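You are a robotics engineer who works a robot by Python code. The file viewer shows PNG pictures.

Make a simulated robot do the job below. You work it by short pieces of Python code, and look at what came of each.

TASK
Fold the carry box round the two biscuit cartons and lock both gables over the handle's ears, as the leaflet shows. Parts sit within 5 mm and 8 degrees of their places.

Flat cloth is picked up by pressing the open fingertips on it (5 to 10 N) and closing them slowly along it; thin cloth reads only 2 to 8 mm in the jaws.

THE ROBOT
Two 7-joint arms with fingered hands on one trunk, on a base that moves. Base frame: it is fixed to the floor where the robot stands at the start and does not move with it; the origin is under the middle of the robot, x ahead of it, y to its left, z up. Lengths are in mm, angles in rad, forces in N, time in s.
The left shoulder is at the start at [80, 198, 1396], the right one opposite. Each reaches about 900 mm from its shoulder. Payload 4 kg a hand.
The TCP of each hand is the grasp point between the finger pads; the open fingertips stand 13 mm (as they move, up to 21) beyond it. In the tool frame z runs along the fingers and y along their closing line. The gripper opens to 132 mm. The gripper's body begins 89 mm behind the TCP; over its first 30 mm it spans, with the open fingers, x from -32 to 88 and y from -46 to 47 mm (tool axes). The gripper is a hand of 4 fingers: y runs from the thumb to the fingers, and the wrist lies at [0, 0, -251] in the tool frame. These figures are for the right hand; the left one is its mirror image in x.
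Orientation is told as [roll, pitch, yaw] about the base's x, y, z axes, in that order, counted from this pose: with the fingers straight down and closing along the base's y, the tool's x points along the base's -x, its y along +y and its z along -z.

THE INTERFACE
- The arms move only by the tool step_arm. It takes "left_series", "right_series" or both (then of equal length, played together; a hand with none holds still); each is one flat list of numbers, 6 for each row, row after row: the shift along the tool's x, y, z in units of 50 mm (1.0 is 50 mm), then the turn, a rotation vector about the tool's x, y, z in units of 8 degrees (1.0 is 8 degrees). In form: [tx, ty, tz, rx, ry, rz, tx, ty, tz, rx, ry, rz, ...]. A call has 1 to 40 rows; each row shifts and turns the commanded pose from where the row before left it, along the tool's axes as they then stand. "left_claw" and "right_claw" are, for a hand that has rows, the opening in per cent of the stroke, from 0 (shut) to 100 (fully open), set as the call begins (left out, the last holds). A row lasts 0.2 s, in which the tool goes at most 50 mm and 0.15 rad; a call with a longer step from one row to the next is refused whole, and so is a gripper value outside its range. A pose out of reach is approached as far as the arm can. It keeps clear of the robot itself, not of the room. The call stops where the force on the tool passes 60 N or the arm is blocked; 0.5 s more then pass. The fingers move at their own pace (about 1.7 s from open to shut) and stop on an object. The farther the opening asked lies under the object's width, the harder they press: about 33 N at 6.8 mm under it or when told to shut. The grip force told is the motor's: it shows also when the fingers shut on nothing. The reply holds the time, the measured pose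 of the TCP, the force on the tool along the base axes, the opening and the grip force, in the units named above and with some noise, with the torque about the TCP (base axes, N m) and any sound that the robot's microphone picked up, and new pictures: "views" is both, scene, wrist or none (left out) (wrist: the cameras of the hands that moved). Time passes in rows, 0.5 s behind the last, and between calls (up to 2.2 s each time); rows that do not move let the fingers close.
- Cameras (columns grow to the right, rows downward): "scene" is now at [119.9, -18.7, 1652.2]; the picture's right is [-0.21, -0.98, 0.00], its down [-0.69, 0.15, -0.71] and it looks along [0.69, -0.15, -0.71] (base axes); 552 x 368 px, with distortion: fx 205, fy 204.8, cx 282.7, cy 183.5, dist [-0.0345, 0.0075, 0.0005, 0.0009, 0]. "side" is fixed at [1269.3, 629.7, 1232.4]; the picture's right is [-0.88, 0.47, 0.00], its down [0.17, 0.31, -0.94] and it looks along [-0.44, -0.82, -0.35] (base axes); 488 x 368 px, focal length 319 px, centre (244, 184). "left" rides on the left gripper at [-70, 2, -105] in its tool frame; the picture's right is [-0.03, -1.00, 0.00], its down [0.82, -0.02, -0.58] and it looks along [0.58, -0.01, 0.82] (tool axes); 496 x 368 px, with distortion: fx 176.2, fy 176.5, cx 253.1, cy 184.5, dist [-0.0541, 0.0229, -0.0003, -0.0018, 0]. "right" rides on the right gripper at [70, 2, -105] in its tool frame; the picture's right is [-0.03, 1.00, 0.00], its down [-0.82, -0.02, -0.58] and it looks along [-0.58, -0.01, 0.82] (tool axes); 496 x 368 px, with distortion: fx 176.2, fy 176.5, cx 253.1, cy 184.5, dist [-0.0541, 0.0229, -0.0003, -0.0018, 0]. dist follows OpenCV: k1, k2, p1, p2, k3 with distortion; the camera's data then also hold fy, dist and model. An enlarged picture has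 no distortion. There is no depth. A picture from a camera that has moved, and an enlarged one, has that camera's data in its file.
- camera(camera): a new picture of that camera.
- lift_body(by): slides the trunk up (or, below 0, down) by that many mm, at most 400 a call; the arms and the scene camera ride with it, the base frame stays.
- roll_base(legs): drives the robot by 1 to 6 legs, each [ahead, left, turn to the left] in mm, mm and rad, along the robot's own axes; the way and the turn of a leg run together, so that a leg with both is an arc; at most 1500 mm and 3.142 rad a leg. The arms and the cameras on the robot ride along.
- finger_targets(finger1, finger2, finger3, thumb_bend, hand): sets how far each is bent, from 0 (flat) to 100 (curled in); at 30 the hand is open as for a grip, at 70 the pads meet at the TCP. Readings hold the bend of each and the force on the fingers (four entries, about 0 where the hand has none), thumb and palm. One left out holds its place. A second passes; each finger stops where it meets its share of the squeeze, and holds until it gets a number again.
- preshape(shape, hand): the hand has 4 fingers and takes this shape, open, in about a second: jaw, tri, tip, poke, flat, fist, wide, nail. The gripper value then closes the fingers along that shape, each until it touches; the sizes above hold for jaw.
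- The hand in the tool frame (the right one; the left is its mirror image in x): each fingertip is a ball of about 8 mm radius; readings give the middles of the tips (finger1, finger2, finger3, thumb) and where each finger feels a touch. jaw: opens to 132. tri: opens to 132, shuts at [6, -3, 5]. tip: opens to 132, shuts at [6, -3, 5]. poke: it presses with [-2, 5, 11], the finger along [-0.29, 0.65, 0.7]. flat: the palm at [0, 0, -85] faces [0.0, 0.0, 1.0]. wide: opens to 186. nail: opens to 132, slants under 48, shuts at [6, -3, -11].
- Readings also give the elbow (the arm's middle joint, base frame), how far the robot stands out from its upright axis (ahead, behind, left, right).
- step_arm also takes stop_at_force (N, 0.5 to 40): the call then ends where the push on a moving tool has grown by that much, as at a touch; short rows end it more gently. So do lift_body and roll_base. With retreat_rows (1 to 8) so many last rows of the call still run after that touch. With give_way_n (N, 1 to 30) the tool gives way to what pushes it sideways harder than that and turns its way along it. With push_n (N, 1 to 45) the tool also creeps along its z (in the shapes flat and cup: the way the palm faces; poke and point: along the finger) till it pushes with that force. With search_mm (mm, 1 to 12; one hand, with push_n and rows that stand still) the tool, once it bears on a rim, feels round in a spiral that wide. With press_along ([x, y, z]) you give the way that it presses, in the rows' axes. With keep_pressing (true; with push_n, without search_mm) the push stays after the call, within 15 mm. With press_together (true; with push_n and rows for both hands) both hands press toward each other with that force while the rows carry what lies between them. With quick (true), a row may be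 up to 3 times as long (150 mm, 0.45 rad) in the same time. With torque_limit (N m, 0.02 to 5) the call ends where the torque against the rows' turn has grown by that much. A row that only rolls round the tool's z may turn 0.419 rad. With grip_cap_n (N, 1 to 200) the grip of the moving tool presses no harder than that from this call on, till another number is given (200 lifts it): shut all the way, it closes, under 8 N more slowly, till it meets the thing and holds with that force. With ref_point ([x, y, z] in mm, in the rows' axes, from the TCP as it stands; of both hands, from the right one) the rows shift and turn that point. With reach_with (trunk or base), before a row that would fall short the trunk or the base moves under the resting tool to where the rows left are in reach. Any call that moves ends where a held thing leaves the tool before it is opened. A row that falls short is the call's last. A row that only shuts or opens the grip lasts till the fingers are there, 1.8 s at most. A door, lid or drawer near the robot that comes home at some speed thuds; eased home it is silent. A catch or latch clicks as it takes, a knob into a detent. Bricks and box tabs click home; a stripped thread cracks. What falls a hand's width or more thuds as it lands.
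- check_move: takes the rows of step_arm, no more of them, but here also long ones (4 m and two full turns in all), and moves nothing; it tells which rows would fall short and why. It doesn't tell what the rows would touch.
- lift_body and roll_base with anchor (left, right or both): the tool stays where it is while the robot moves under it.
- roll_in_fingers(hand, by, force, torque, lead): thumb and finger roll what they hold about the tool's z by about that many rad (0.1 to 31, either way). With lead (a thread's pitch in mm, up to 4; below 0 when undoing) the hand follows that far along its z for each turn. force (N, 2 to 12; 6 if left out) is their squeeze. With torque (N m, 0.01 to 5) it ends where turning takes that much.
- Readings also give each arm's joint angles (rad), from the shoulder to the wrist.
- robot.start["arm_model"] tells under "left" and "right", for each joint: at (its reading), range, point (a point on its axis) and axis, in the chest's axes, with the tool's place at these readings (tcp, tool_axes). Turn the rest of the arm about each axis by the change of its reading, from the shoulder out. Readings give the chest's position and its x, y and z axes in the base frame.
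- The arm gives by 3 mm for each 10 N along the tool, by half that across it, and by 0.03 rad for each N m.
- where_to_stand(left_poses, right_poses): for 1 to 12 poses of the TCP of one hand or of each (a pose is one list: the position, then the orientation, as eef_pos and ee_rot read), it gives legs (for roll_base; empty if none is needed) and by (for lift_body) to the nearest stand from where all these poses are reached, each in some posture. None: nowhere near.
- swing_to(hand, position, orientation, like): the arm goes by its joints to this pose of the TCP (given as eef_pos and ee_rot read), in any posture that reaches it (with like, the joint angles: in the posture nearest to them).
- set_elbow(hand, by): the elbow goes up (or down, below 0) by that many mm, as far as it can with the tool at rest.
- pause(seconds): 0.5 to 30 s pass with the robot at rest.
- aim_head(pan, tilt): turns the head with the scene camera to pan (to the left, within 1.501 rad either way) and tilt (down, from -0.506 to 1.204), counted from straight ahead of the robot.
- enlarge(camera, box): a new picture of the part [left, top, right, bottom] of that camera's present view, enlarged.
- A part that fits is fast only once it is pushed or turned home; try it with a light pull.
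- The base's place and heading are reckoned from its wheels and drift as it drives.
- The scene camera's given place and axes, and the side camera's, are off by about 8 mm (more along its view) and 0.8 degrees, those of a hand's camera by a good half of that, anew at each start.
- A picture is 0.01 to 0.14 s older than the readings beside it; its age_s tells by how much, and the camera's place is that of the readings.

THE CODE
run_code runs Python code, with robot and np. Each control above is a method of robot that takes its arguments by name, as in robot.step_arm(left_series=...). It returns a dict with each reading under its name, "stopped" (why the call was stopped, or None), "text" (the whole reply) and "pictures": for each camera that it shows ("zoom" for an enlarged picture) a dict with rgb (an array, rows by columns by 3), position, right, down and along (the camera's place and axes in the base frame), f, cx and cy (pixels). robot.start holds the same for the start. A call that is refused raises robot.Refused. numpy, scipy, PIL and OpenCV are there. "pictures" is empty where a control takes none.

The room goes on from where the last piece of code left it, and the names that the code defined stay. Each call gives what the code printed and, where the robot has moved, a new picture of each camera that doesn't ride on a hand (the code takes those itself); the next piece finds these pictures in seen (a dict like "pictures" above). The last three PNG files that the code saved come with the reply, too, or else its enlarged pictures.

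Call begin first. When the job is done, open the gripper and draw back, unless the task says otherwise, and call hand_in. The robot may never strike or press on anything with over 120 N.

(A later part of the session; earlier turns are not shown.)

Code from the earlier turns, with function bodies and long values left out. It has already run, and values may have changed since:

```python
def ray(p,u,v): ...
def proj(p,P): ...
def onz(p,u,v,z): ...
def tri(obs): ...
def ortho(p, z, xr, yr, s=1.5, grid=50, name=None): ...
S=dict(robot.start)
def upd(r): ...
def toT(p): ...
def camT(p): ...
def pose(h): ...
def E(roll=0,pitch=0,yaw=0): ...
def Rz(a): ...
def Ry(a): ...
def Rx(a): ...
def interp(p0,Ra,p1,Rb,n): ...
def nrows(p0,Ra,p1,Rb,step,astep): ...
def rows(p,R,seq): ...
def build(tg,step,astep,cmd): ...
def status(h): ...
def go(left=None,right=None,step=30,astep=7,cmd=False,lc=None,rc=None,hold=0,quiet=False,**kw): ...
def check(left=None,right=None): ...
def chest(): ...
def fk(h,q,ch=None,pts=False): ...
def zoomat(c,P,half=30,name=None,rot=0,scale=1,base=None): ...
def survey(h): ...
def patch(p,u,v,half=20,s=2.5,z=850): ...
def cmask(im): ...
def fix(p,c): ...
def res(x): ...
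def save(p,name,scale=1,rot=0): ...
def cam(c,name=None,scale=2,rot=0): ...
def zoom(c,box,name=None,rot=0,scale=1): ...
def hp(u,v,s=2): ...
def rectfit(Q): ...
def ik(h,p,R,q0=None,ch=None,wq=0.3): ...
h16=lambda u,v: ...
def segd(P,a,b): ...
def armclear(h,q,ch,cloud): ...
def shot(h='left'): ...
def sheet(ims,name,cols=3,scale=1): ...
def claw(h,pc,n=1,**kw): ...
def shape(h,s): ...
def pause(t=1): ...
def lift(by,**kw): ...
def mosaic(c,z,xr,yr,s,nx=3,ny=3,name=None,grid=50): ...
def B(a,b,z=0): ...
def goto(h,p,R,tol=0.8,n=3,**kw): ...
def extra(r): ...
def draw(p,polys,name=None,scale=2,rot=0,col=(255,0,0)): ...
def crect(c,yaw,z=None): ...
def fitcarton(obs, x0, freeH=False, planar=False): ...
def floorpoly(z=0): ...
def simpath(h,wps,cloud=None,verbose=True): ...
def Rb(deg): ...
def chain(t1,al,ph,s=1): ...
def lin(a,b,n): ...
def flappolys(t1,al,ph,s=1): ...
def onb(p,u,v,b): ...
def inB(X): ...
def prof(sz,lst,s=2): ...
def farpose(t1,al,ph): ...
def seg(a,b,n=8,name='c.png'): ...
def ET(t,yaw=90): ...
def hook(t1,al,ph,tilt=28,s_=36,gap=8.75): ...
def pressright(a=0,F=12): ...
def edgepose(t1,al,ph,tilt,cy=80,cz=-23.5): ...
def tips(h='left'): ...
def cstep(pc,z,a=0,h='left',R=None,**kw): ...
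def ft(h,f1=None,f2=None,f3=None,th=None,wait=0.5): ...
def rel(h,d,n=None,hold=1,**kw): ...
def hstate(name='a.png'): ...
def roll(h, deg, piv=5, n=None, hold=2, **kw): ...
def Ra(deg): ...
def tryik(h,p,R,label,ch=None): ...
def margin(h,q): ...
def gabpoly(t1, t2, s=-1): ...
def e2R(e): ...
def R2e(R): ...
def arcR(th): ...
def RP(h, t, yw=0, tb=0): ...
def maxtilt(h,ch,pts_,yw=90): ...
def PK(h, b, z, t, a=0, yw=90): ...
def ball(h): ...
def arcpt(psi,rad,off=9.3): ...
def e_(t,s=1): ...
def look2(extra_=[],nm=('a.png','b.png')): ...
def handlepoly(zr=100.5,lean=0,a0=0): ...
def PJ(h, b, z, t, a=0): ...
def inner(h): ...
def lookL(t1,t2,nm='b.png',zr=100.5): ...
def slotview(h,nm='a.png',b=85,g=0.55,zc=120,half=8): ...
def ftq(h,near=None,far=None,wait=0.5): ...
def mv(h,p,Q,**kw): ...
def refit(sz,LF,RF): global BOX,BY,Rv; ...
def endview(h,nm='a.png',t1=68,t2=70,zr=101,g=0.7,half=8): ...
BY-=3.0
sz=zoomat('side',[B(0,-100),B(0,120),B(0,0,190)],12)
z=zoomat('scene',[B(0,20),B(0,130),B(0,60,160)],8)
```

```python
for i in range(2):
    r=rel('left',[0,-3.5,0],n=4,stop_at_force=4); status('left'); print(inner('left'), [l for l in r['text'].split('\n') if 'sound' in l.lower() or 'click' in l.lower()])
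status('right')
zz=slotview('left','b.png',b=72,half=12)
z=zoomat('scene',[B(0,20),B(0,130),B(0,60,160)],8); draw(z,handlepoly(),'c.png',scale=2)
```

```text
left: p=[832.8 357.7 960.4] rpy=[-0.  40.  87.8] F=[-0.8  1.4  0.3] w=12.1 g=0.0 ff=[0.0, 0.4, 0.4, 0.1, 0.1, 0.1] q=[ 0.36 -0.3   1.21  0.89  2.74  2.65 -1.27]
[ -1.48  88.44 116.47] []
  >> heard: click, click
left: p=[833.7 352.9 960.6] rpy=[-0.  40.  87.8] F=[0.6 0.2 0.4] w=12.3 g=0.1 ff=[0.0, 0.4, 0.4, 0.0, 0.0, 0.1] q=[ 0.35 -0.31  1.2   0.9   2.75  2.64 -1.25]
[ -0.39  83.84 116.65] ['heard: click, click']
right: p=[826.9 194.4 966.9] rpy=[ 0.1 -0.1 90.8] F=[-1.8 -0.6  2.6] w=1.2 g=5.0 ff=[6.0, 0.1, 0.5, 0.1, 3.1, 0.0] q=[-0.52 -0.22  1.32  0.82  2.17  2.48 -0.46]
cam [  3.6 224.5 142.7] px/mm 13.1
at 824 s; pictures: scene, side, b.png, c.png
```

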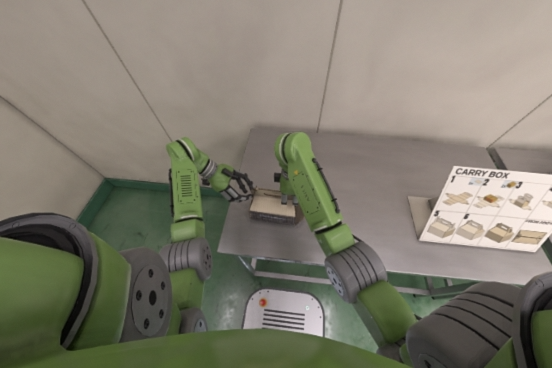

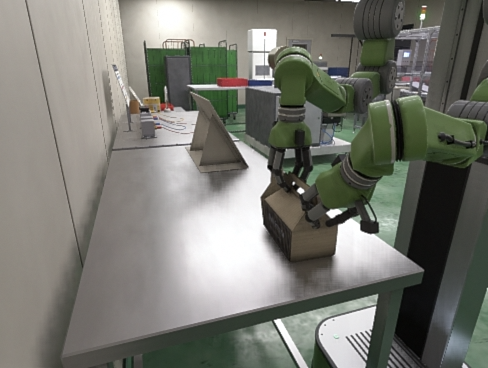

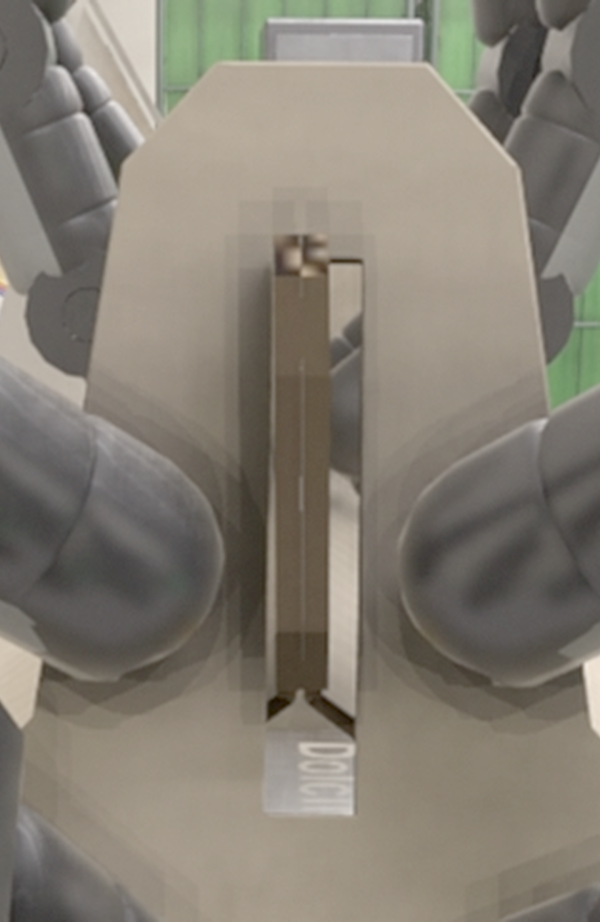

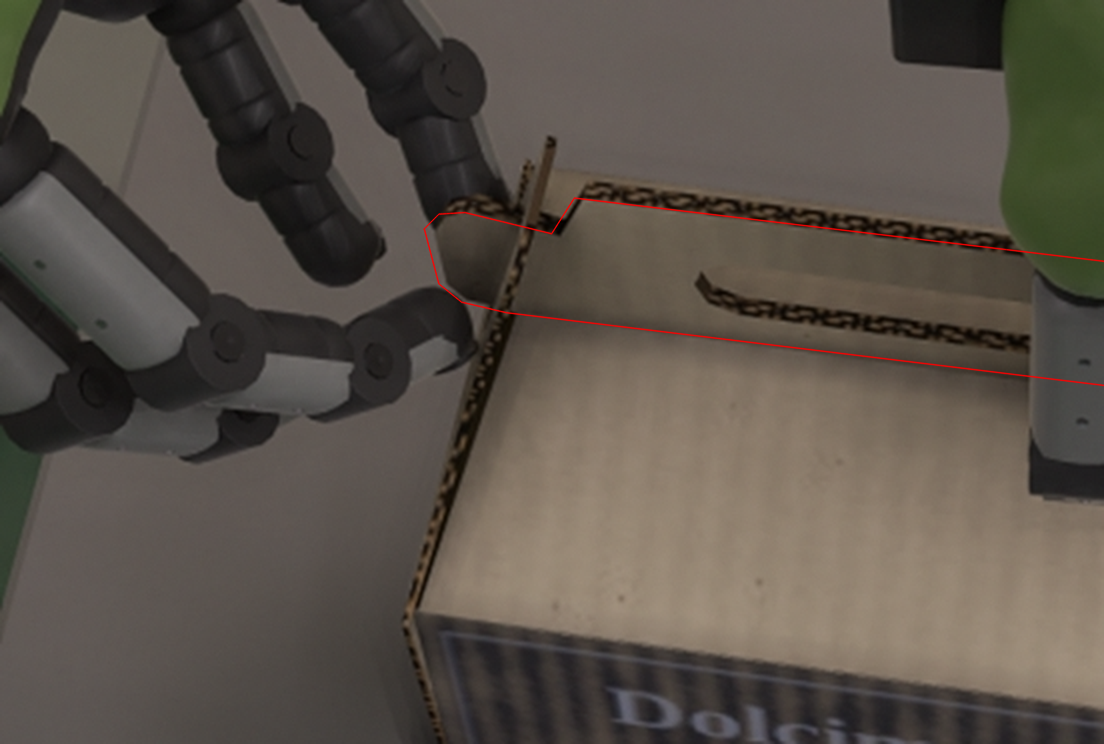

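```python
r=rel('left',[0,-2,0],n=3,stop_at_force=3); status('left')
pause(10); status('left')
z=zoomat('scene',[B(0,20),B(0,130),B(0,60,160)],8); draw(z,handlepoly(),'a.png',scale=2)
r=rel('left',[0,20,0],n=10); r=rel('left',[0,40,0],n=8); status('left'); status('right')
z=zoomat('scene',[B(0,20),B(0,130),B(0,60,160)],8); draw(z,handlepoly(),'c.png',scale=2)
sz=zoomat('side',[B(0,-100),B(0,120),B(0,0,190)],12); draw(sz,[floorpoly()],'b.png',scale=2)
```

```text
left: p=[834.  351.9 959.6] rpy=[-0.  39.9 87.9] F=[1.2 0.7 1.6] w=12.2 g=0.0 ff=[0.0, 0.6, 0.2, 0.0, 0.1, 0.0] q=[ 0.35 -0.31  1.2   0.91  2.75  2.64 -1.25]
left: p=[833.9 352.  959.4] rpy=[-0.  39.9 87.9] F=[-0.5  1.2  0.8] w=12.7 g=0.1 ff=[0.0, 0.0, 0.4, 0.1, 0.0, 0.0] q=[ 0.35 -0.31  1.2   0.91  2.75  2.64 -1.25]
left: p=[835.5 411.4 959.5] rpy=[ 0.1 40.  87.8] F=[-1.6  0.7  0.7] w=12.6 g=0.1 ff=[0.0, 0.0, 0.1, 0.0, 0.1, 0.0] q=[ 0.48 -0.22  1.25  0.71  2.64  2.73 -1.48]
right: p=[825.7 196.5 968.7] rpy=[ 0.   0.  90.9] F=[-0.7 -0.3  2.8] w=1.2 g=4.8 ff=[5.3, 0.0, 0.7, 0.0, 3.4, 0.0] q=[-0.52 -0.22  1.32  0.82  2.17  2.48 -0.46]
at 839 s; pictures: scene, side, a.png, c.png, b.png
```

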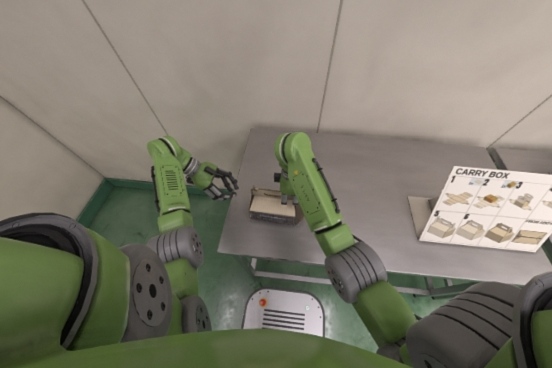

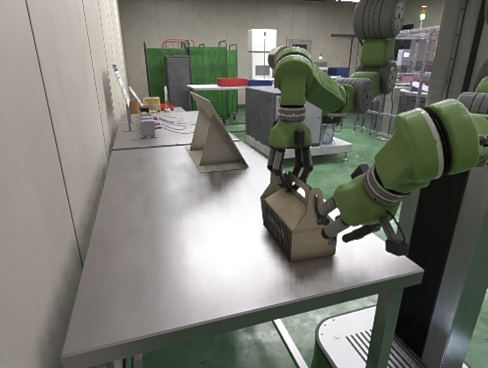

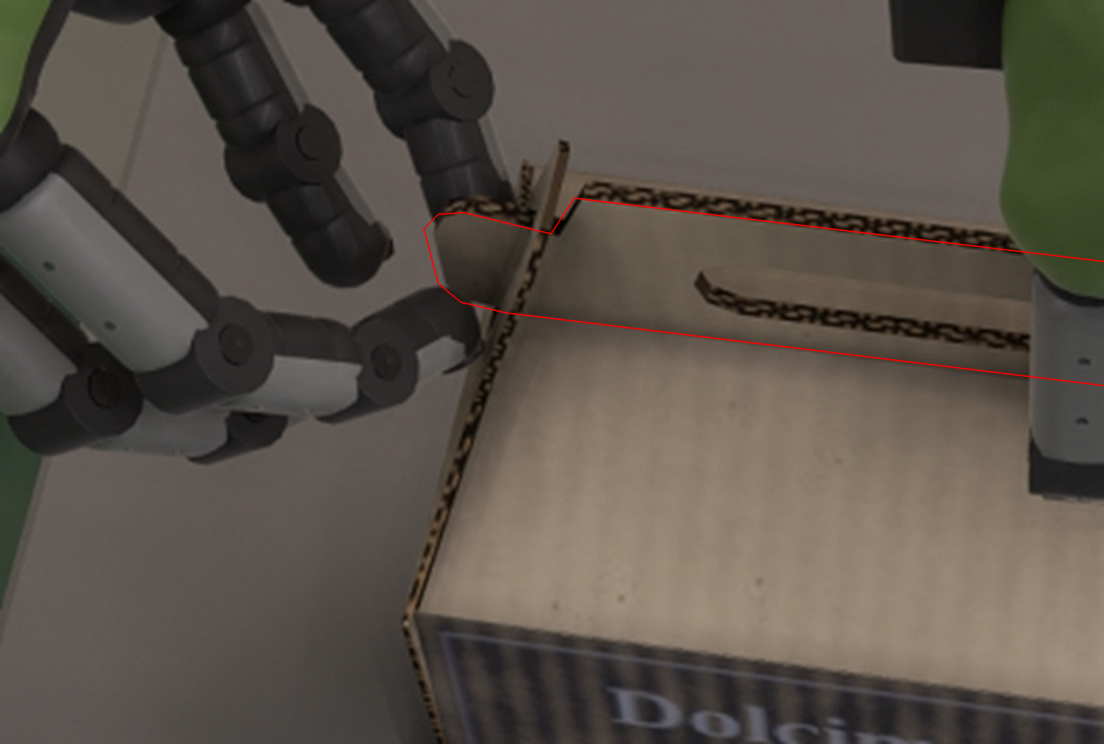

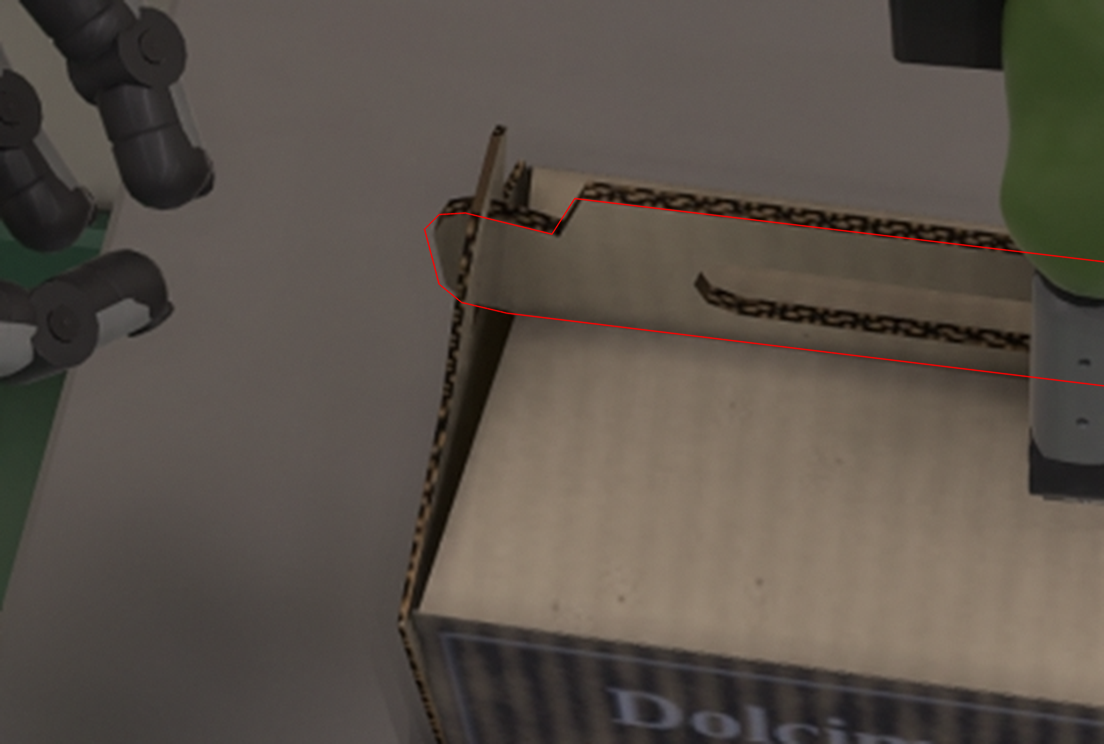

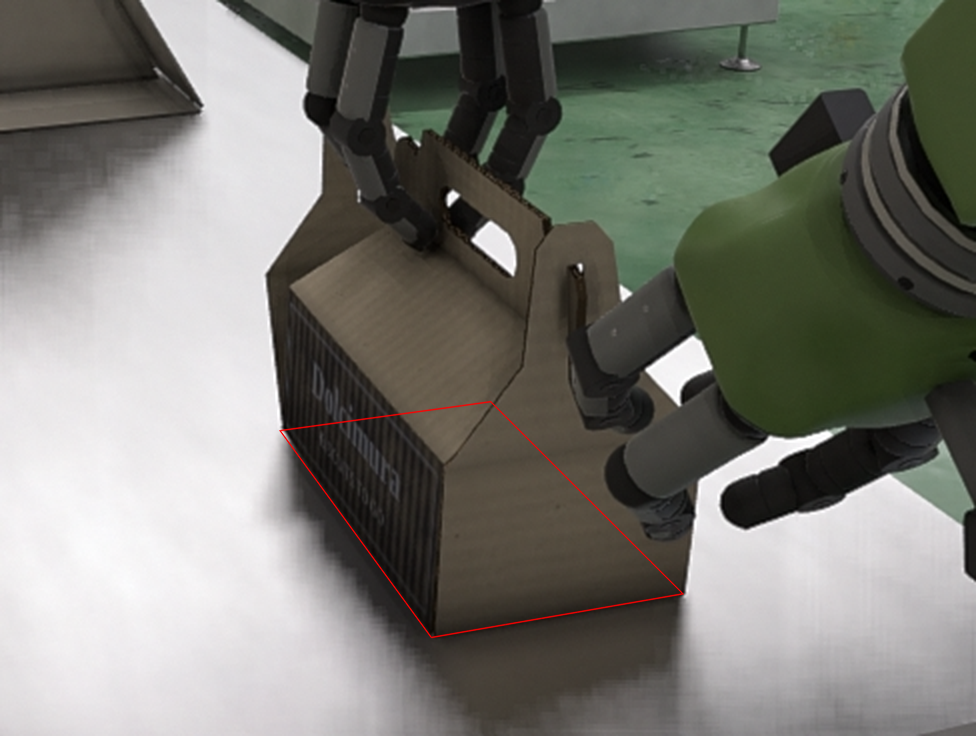

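```python
def heard(r): return [l for l in r['text'].split('\n') if 'heard' in l.lower()]
r=rel('left',[0,-46,0],n=10); print(inner('left').round(1),S['left_finger forces'],heard(r))
for i in range(9):
    r=rel('left',[0,-1.5,0],n=1,hold=0); print(inner('left').round(1),S['left_finger forces'],heard(r))
z=zoomat('scene',[B(0,20),B(0,130),B(0,60,160)],8); draw(z,handlepoly(),'a.png',scale=2)
```

```text
[ -0.6  96.3 115.9] [0.0, 0.0, 0.0, 0.1, 0.1, 0.1] []
[ -1.1  94.  115.1] [0.0, 0.0, 0.0, 0.0, 0.0, 0.0] []
[ -0.2  92.6 115.1] [0.0, 0.1, 0.0, 0.1, 0.0, 0.1] []
[ -1.4  90.6 115.5] [0.0, 0.1, 0.0, 0.0, 0.0, 0.0] []
[  0.   90.4 115.1] [0.0, 0.0, 0.2, 0.1, 0.0, 0.0] []
[ -3.   88.1 115.5] [0.0, 0.1, 0.5, 0.0, 0.0, 0.0] []
[ -1.4  86.  116.4] [0.1, 0.0, 0.5, 0.0, 0.0, 0.0] []
[ -2.1  86.1 116.3] [0.1, 0.0, 0.6, 0.0, 0.0, 0.0] []
  >> heard: click, click
[ -0.6  83.9 115.7] [0.0, 0.0, 0.7, 0.0, 0.0, 0.0] ['heard: click, click']
[ -0.1  83.  115.2] [0.1, 0.4, 0.1, 0.0, 0.0, 0.0] []
at 846 s; pictures: scene, side, a.png
```

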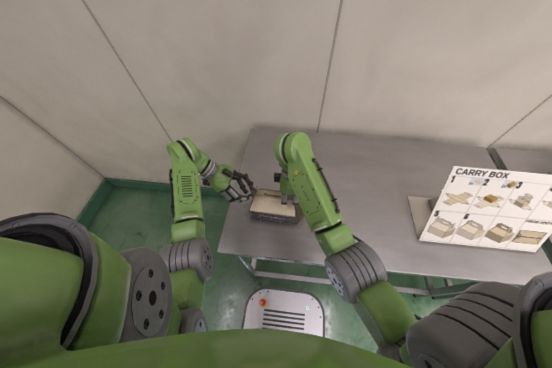

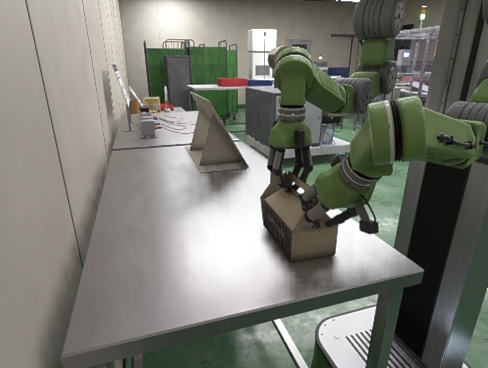

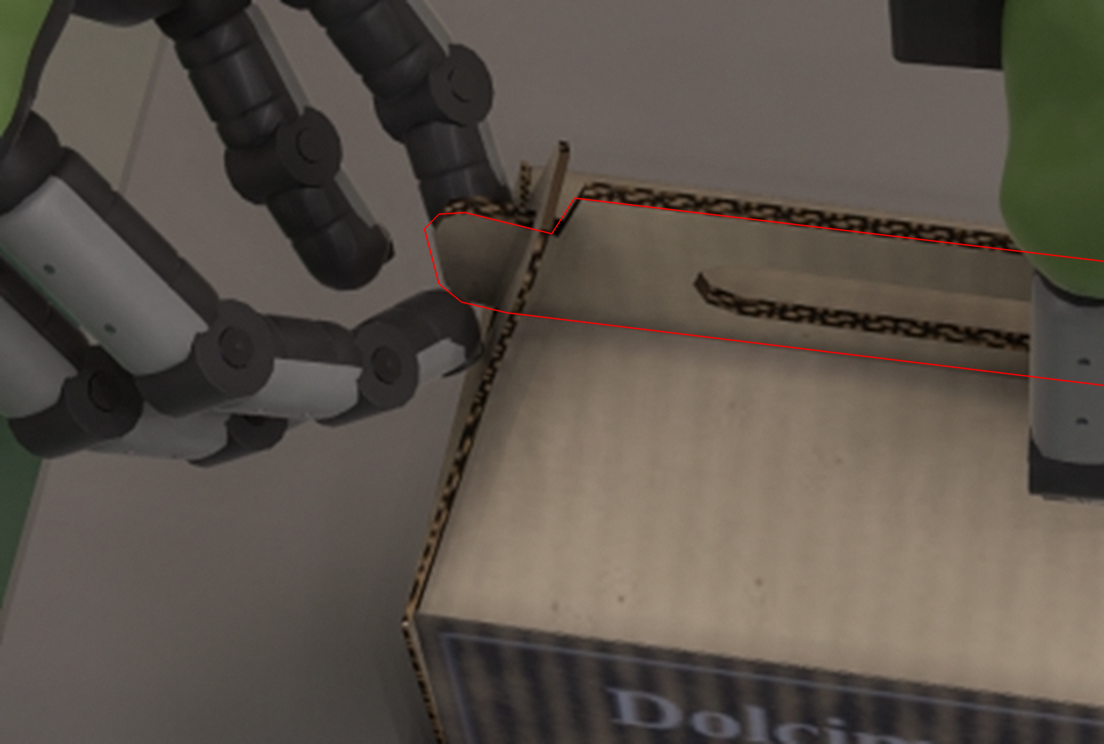

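```python
r=rel('right',[0,0,2.5],n=3); status('right'); print(heard(r))
r=ft('right',67,67,67,67); print(heard(r))
r=ft('right',60,60,60,60); print(heard(r)); status('left')
zz=slotview('left','b.png',b=72,half=12)
zr_=zoom('right',[140,10,380,320]); draw(zr_,handlepoly()+gabpoly(67,69),'c.png',scale=2.5,rot=180)
z=zoomat('scene',[B(0,20),B(0,130),B(0,60,160)],8); draw(z,handlepoly(),'a.png',scale=2)
```

```text
right: p=[828.5 195.2 966.8] rpy=[-0.  -0.1 90.9] F=[ 0.8 -0.6  0.3] w=4.7 g=0.1 ff=[0.0, 0.4, 0.1, 0.0, 0.7, 0.0] q=[-0.52 -0.22  1.32  0.82  2.17  2.48 -0.46]
[]
  >> heard: click
right: p=[828.5 195.6 967. ] rpy=[-0.  -0.1 90.9] F=[0.4 1.1 0.4] w=8.5 g=0.2 ff=[0.3, 0.1, 0.0, 0.1, 0.1, 0.0] q=[-0.52 -0.22  1.32  0.82  2.17  2.48 -0.46]
[67.0, 67.0, 68.0, 70.0]
[[-13.0, -75.4, 110.1], [-12.8, -39.6, 109.9], [11.1, -38.1, 110.8], [11.7, -75.4, 110.0]]
['heard: click']
right: p=[828.5 195.6 967. ] rpy=[-0.  -0.1 90.9] F=[ 0.1 -0.3  0.2] w=34.1 g=0.1 ff=[0.0, 0.1, 0.1, 0.0, 0.0, 0.0] q=[-0.52 -0.22  1.32  0.82  2.17  2.48 -0.46]
[60.0, 60.0, 60.0, 59.0]
[[-23.7, -75.3, 110.7], [-24.7, -40.4, 110.6], [22.9, -37.6, 111.0], [26.6, -73.3, 110.3]]
[]
left: p=[833.7 352.  959.5] rpy=[-0.1 40.  87.9] F=[0.  0.  0.6] w=12.4 g=0.3 ff=[0.0, 1.0, 0.0, 0.1, 0.0, 0.0] q=[ 0.35 -0.31  1.19  0.92  2.75  2.65 -1.25]
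cam [  2.  224.1 142.3] px/mm 13.27
at 851 s; pictures: scene, side, b.png, c.png, a.png
```

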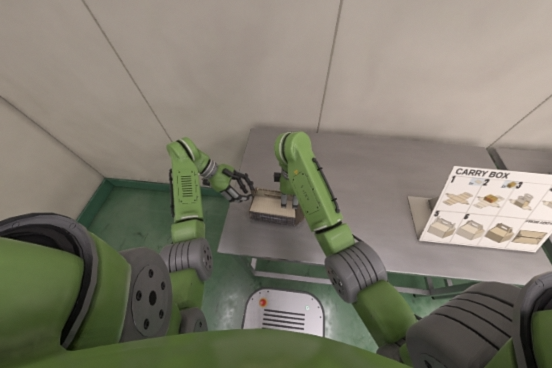

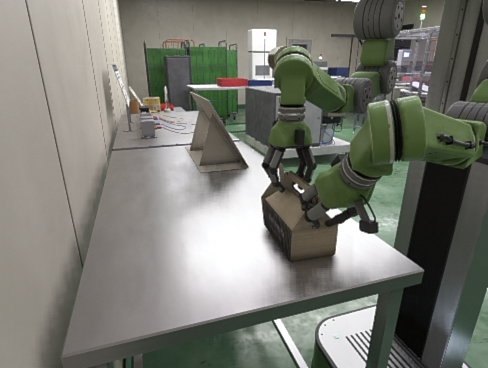

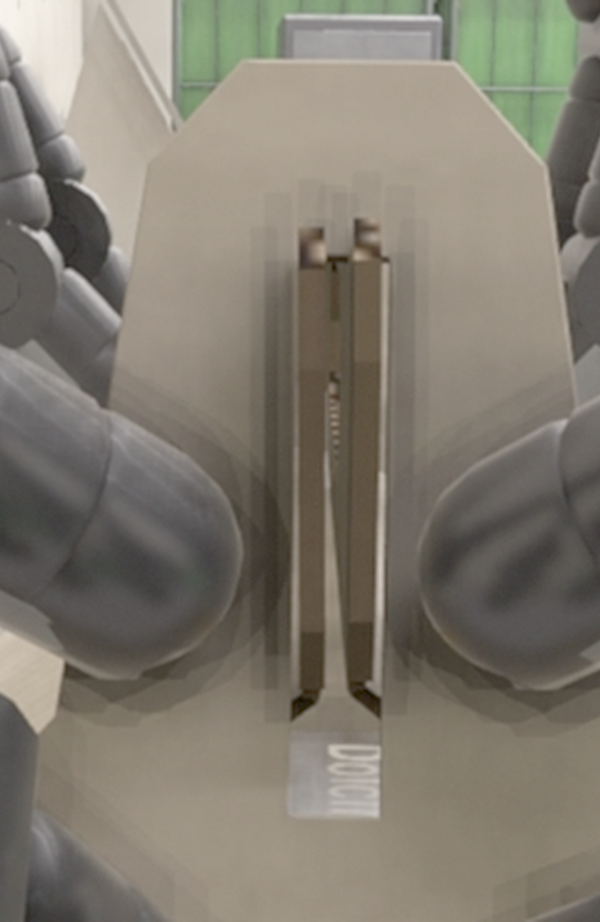

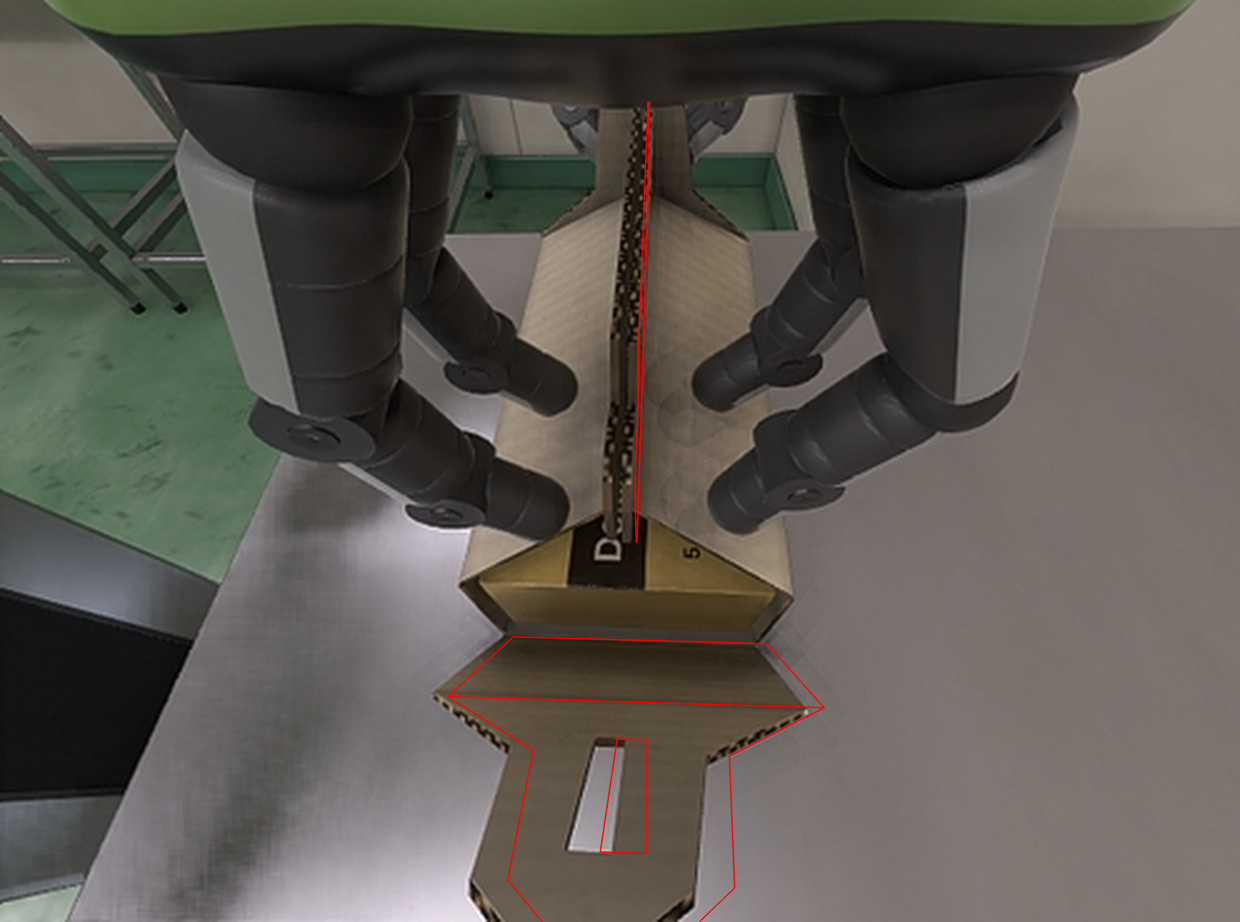

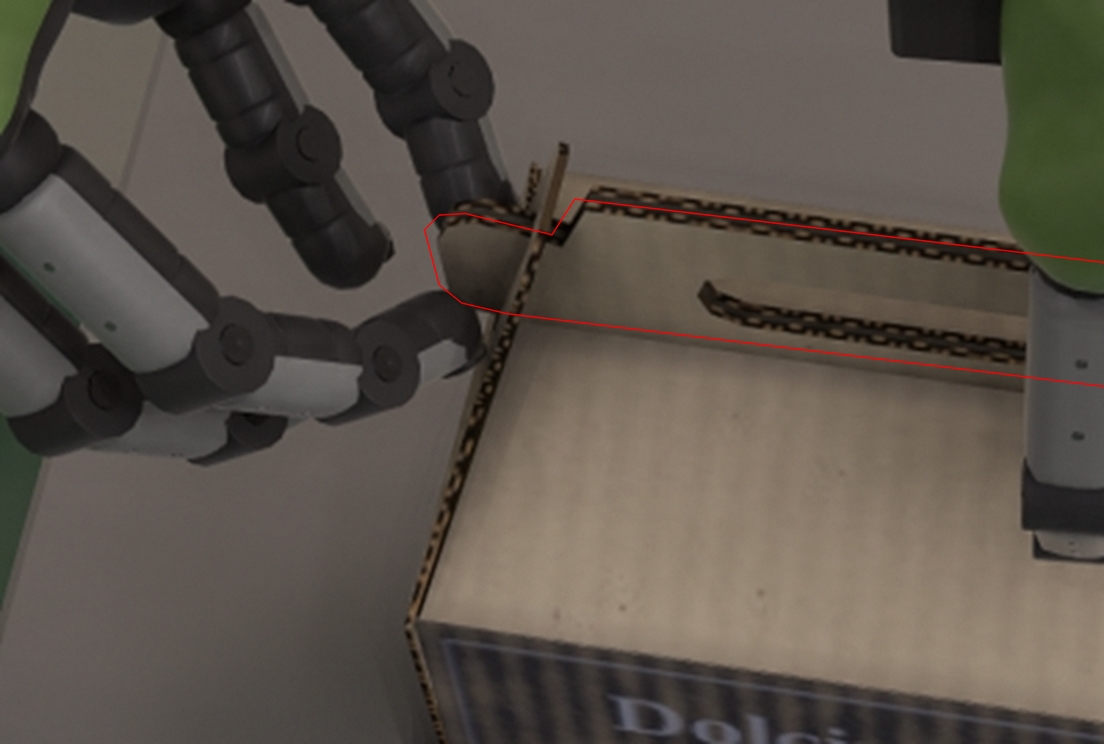

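```python
r=rel('left',[0,-0.7,0],n=1); print(heard(r),S['left_finger forces']); pause(3)
r=rel('left',[0,16,0],n=12); print(heard(r)); r=pause(5); status('left')
z=zoomat('scene',[B(0,20),B(0,130),B(0,60,160)],8); draw(z,handlepoly(),'a.png',scale=2)
zz=slotview('left','b.png',b=72,half=12)
```

```text
[] [0.1, 0.6, 0.1, 0.0, 0.0, 0.0]
[]
left: p=[834.1 367.4 959.4] rpy=[ 0.  39.8 87.8] F=[ 0.9 -0.3  0.4] w=12.5 g=0.1 ff=[0.0, 0.0, 0.0, 0.0, 0.1, 0.0] q=[ 0.38 -0.29  1.21  0.87  2.72  2.67 -1.31]
cam [  3.4 236.  142.7] px/mm 12.81
at 862 s; pictures: scene, side, a.png, b.png
```

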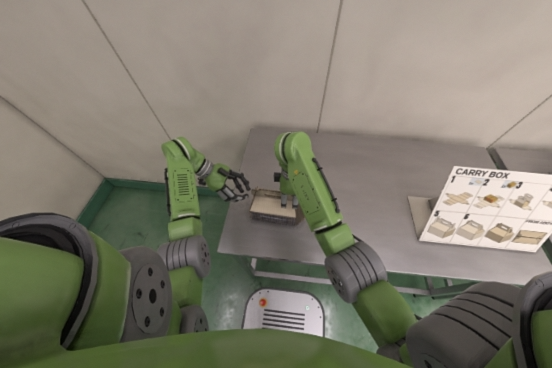

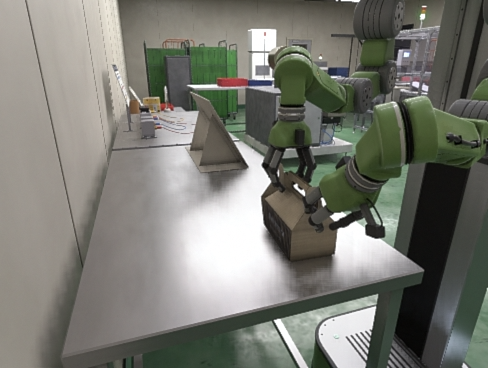

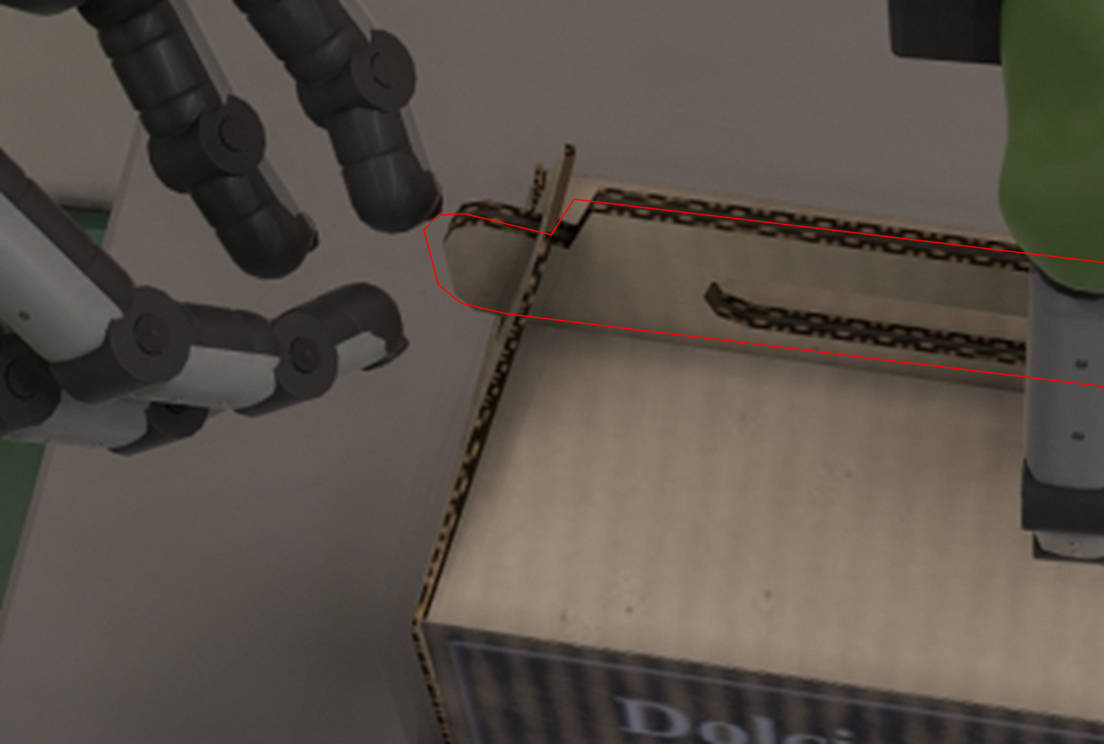

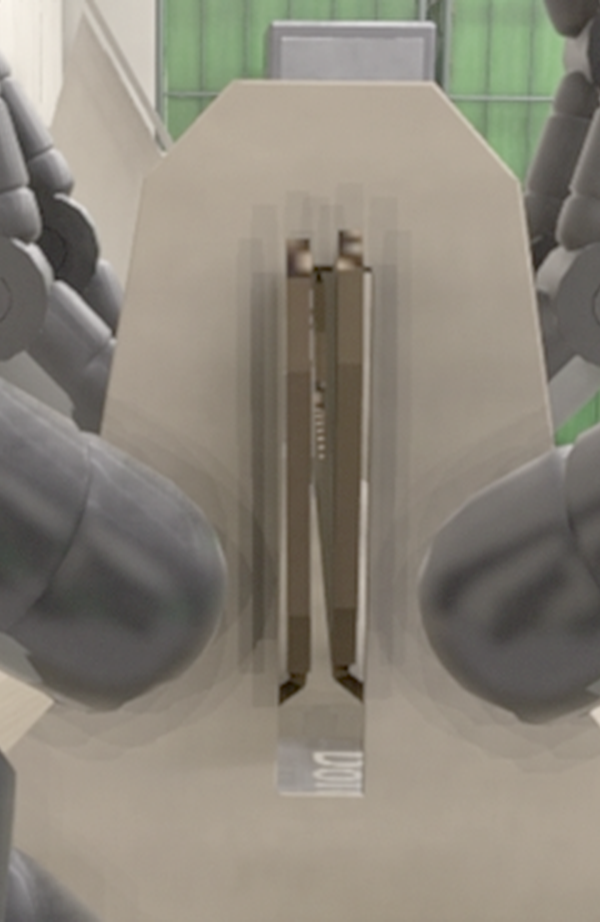

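```python
r=rel('left',[0,-14.5,0],n=10); print(heard(r),S['left_finger forces'])
ft('right',52,52,52,52)
_p,_Q=pose('right')
r=go(right=[(_p+np.array([0,0,58]),_Q)],step=10)
BOX=B(-2.3,-3.5); BY-=0.85; Rv=E(0,0,90+BY)
wr=[(B(0,-130,174),Rv),(B(0,-200,168),Ra(8)@Rv),(B(0,-225,135),RP('right',27,90)),PJ('right',195,105,35)]
check(right=wr)
r=go(right=wr,step=15,hold=1)
shape('right','jaw'); claw('right',9,n=9); status('right'); print(inner('right'))
pr=cam('right'); draw(pr,gabpoly(67,69)+[floorpoly()]+handlepoly(),'a.png',rot=180)
z=zoomat('scene',[B(0,-200),B(0,130),B(0,0,170)],8); draw(z,[floorpoly()]+handlepoly()+gabpoly(67,69),'c.png',scale=2)
```

```text
[] [0.1, 0.1, 0.1, 0.1, 0.1, 0.1]
right: p=[828.5 195.5 966.9] rpy=[-0.  -0.1 90.9] F=[-0.2  0.5  0. ] w=59.5 g=0.0 ff=[0.0, 0.1, 0.0, 0.0, 0.0, 0.0] q=[-0.52 -0.22  1.32  0.82  2.17  2.48 -0.46]
[52.0, 52.0, 52.0, 52.0]
[[-35.7, -76.8, 110.6], [-37.9, -40.4, 110.9], [37.0, -36.6, 110.0], [38.8, -72.5, 110.7]]
right: p=[ 826.3  194.5 1027.7] rpy=[-0.  -0.1 90.9] F=[ 0.7  0.1 -0.3] w=59.5 g=0.0 ff=[0.0, 0.1, 0.0, 0.1, 0.0, 0.0] q=[-0.52 -0.23  1.54  0.69  2.03  2.66 -0.6 ]
every row is in reach
right fingertips at the last pose, as now bent (base frame): [[772.0, -112.0, 935.0], [779.0, -83.0, 956.0], [851.0, -100.0, 956.0], [846.0, -129.0, 935.0]]
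right: p=[818.3  35.7 949.5] rpy=[  0.3 -34.8  87. ] F=[-0.1  0.2  0. ] w=59.5 g=0.1 ff=[0.1, 0.0, 0.0, 0.0, 0.1, 0.0] q=[ 0.24 -0.45  1.17  1.18  2.79  2.52 -0.97]
right: p=[818.1  36.8 948.4] rpy=[  0.2 -34.8  87. ] F=[0.  0.4 0. ] w=10.3 g=0.1 ff=[0.0, 0.0, 0.0, 0.0, 0.0, 0.0] q=[ 0.24 -0.45  1.16  1.18  2.79  2.52 -0.96]
[   1.4  -194.81  103.02]
at 877 s; pictures: scene, side, a.png, c.png
```

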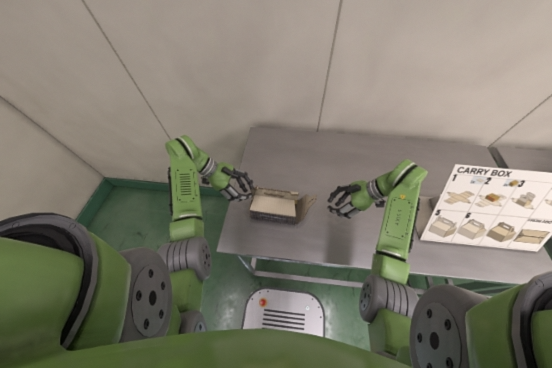

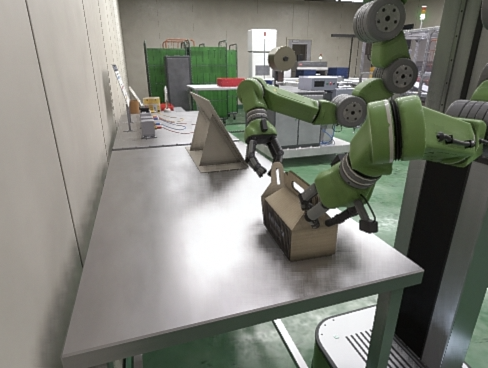

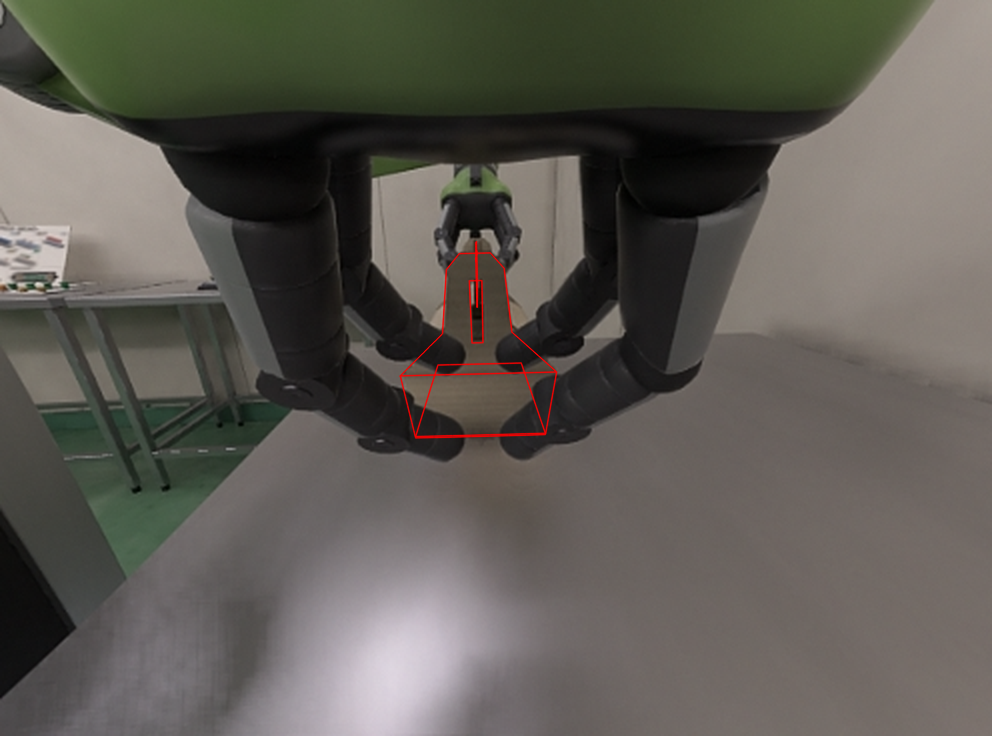

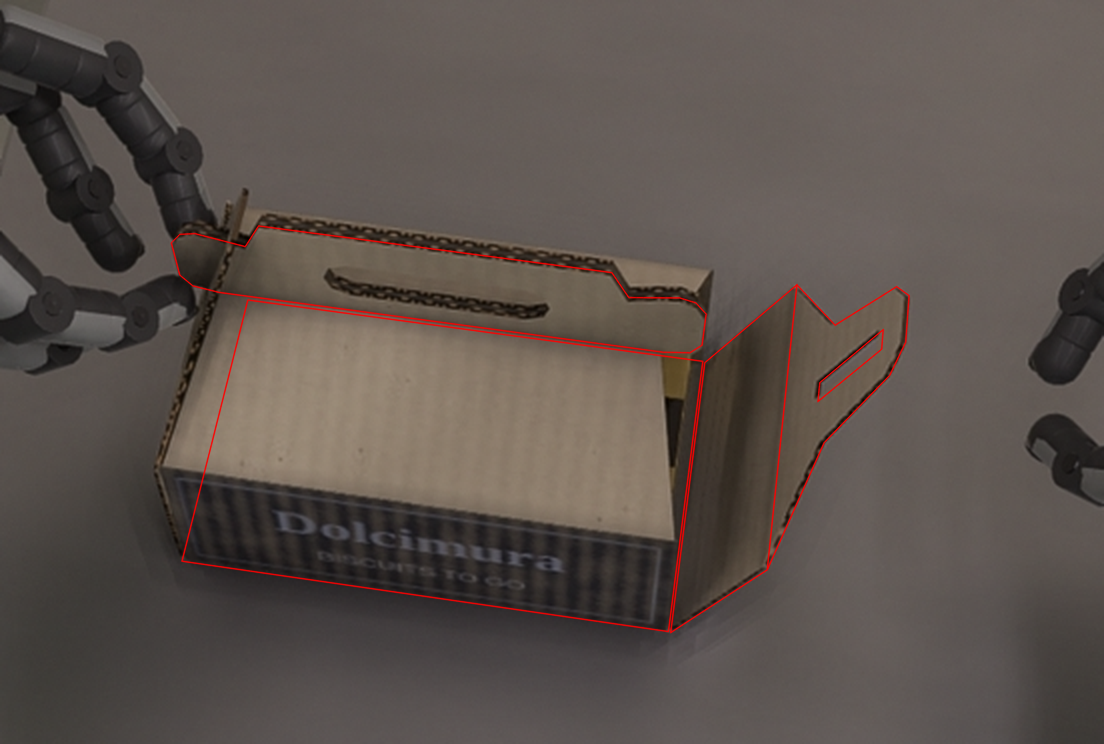

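```python
def cartonpoly(bc,ac=0):
    t=[B(ac+a_*47.2,bc+b_*39.1,59.5) for a_,b_ in[(1,1),(1,-1),(-1,-1),(-1,1),(1,1)]]
    return [t]
z=zoomat('scene',[B(-60,-110,0),B(60,-40,100)],4); draw(z,[floorpoly()]+cartonpoly(-40.0),'c.png',scale=2)
_pr=pose('right')
r=go(right=[(B(0,-185,160),RP('right',20,90))],step=12,hold=1)
pb=cam('right'); zz=zoomat('right',[B(60,-85,0),B(-60,-85,0),B(0,-60,150)],6,base=pb); draw(zz,[floorpoly()]+cartonpoly(-40.0),'a.png',scale=2.5,rot=180)
```

```text
right: p=[ 818.1   64.7 1013.4] rpy=[ -0.3 -20.3  87. ] F=[ 0.1  0.4 -0.4] w=10.3 g=0.1 ff=[0.0, 0.0, 0.0, 0.0, 0.0, 0.1] q=[ 0.01 -0.54  1.47  1.14  2.37  2.72 -0.93]
at 879 s; pictures: scene, side, c.png, a.png
```

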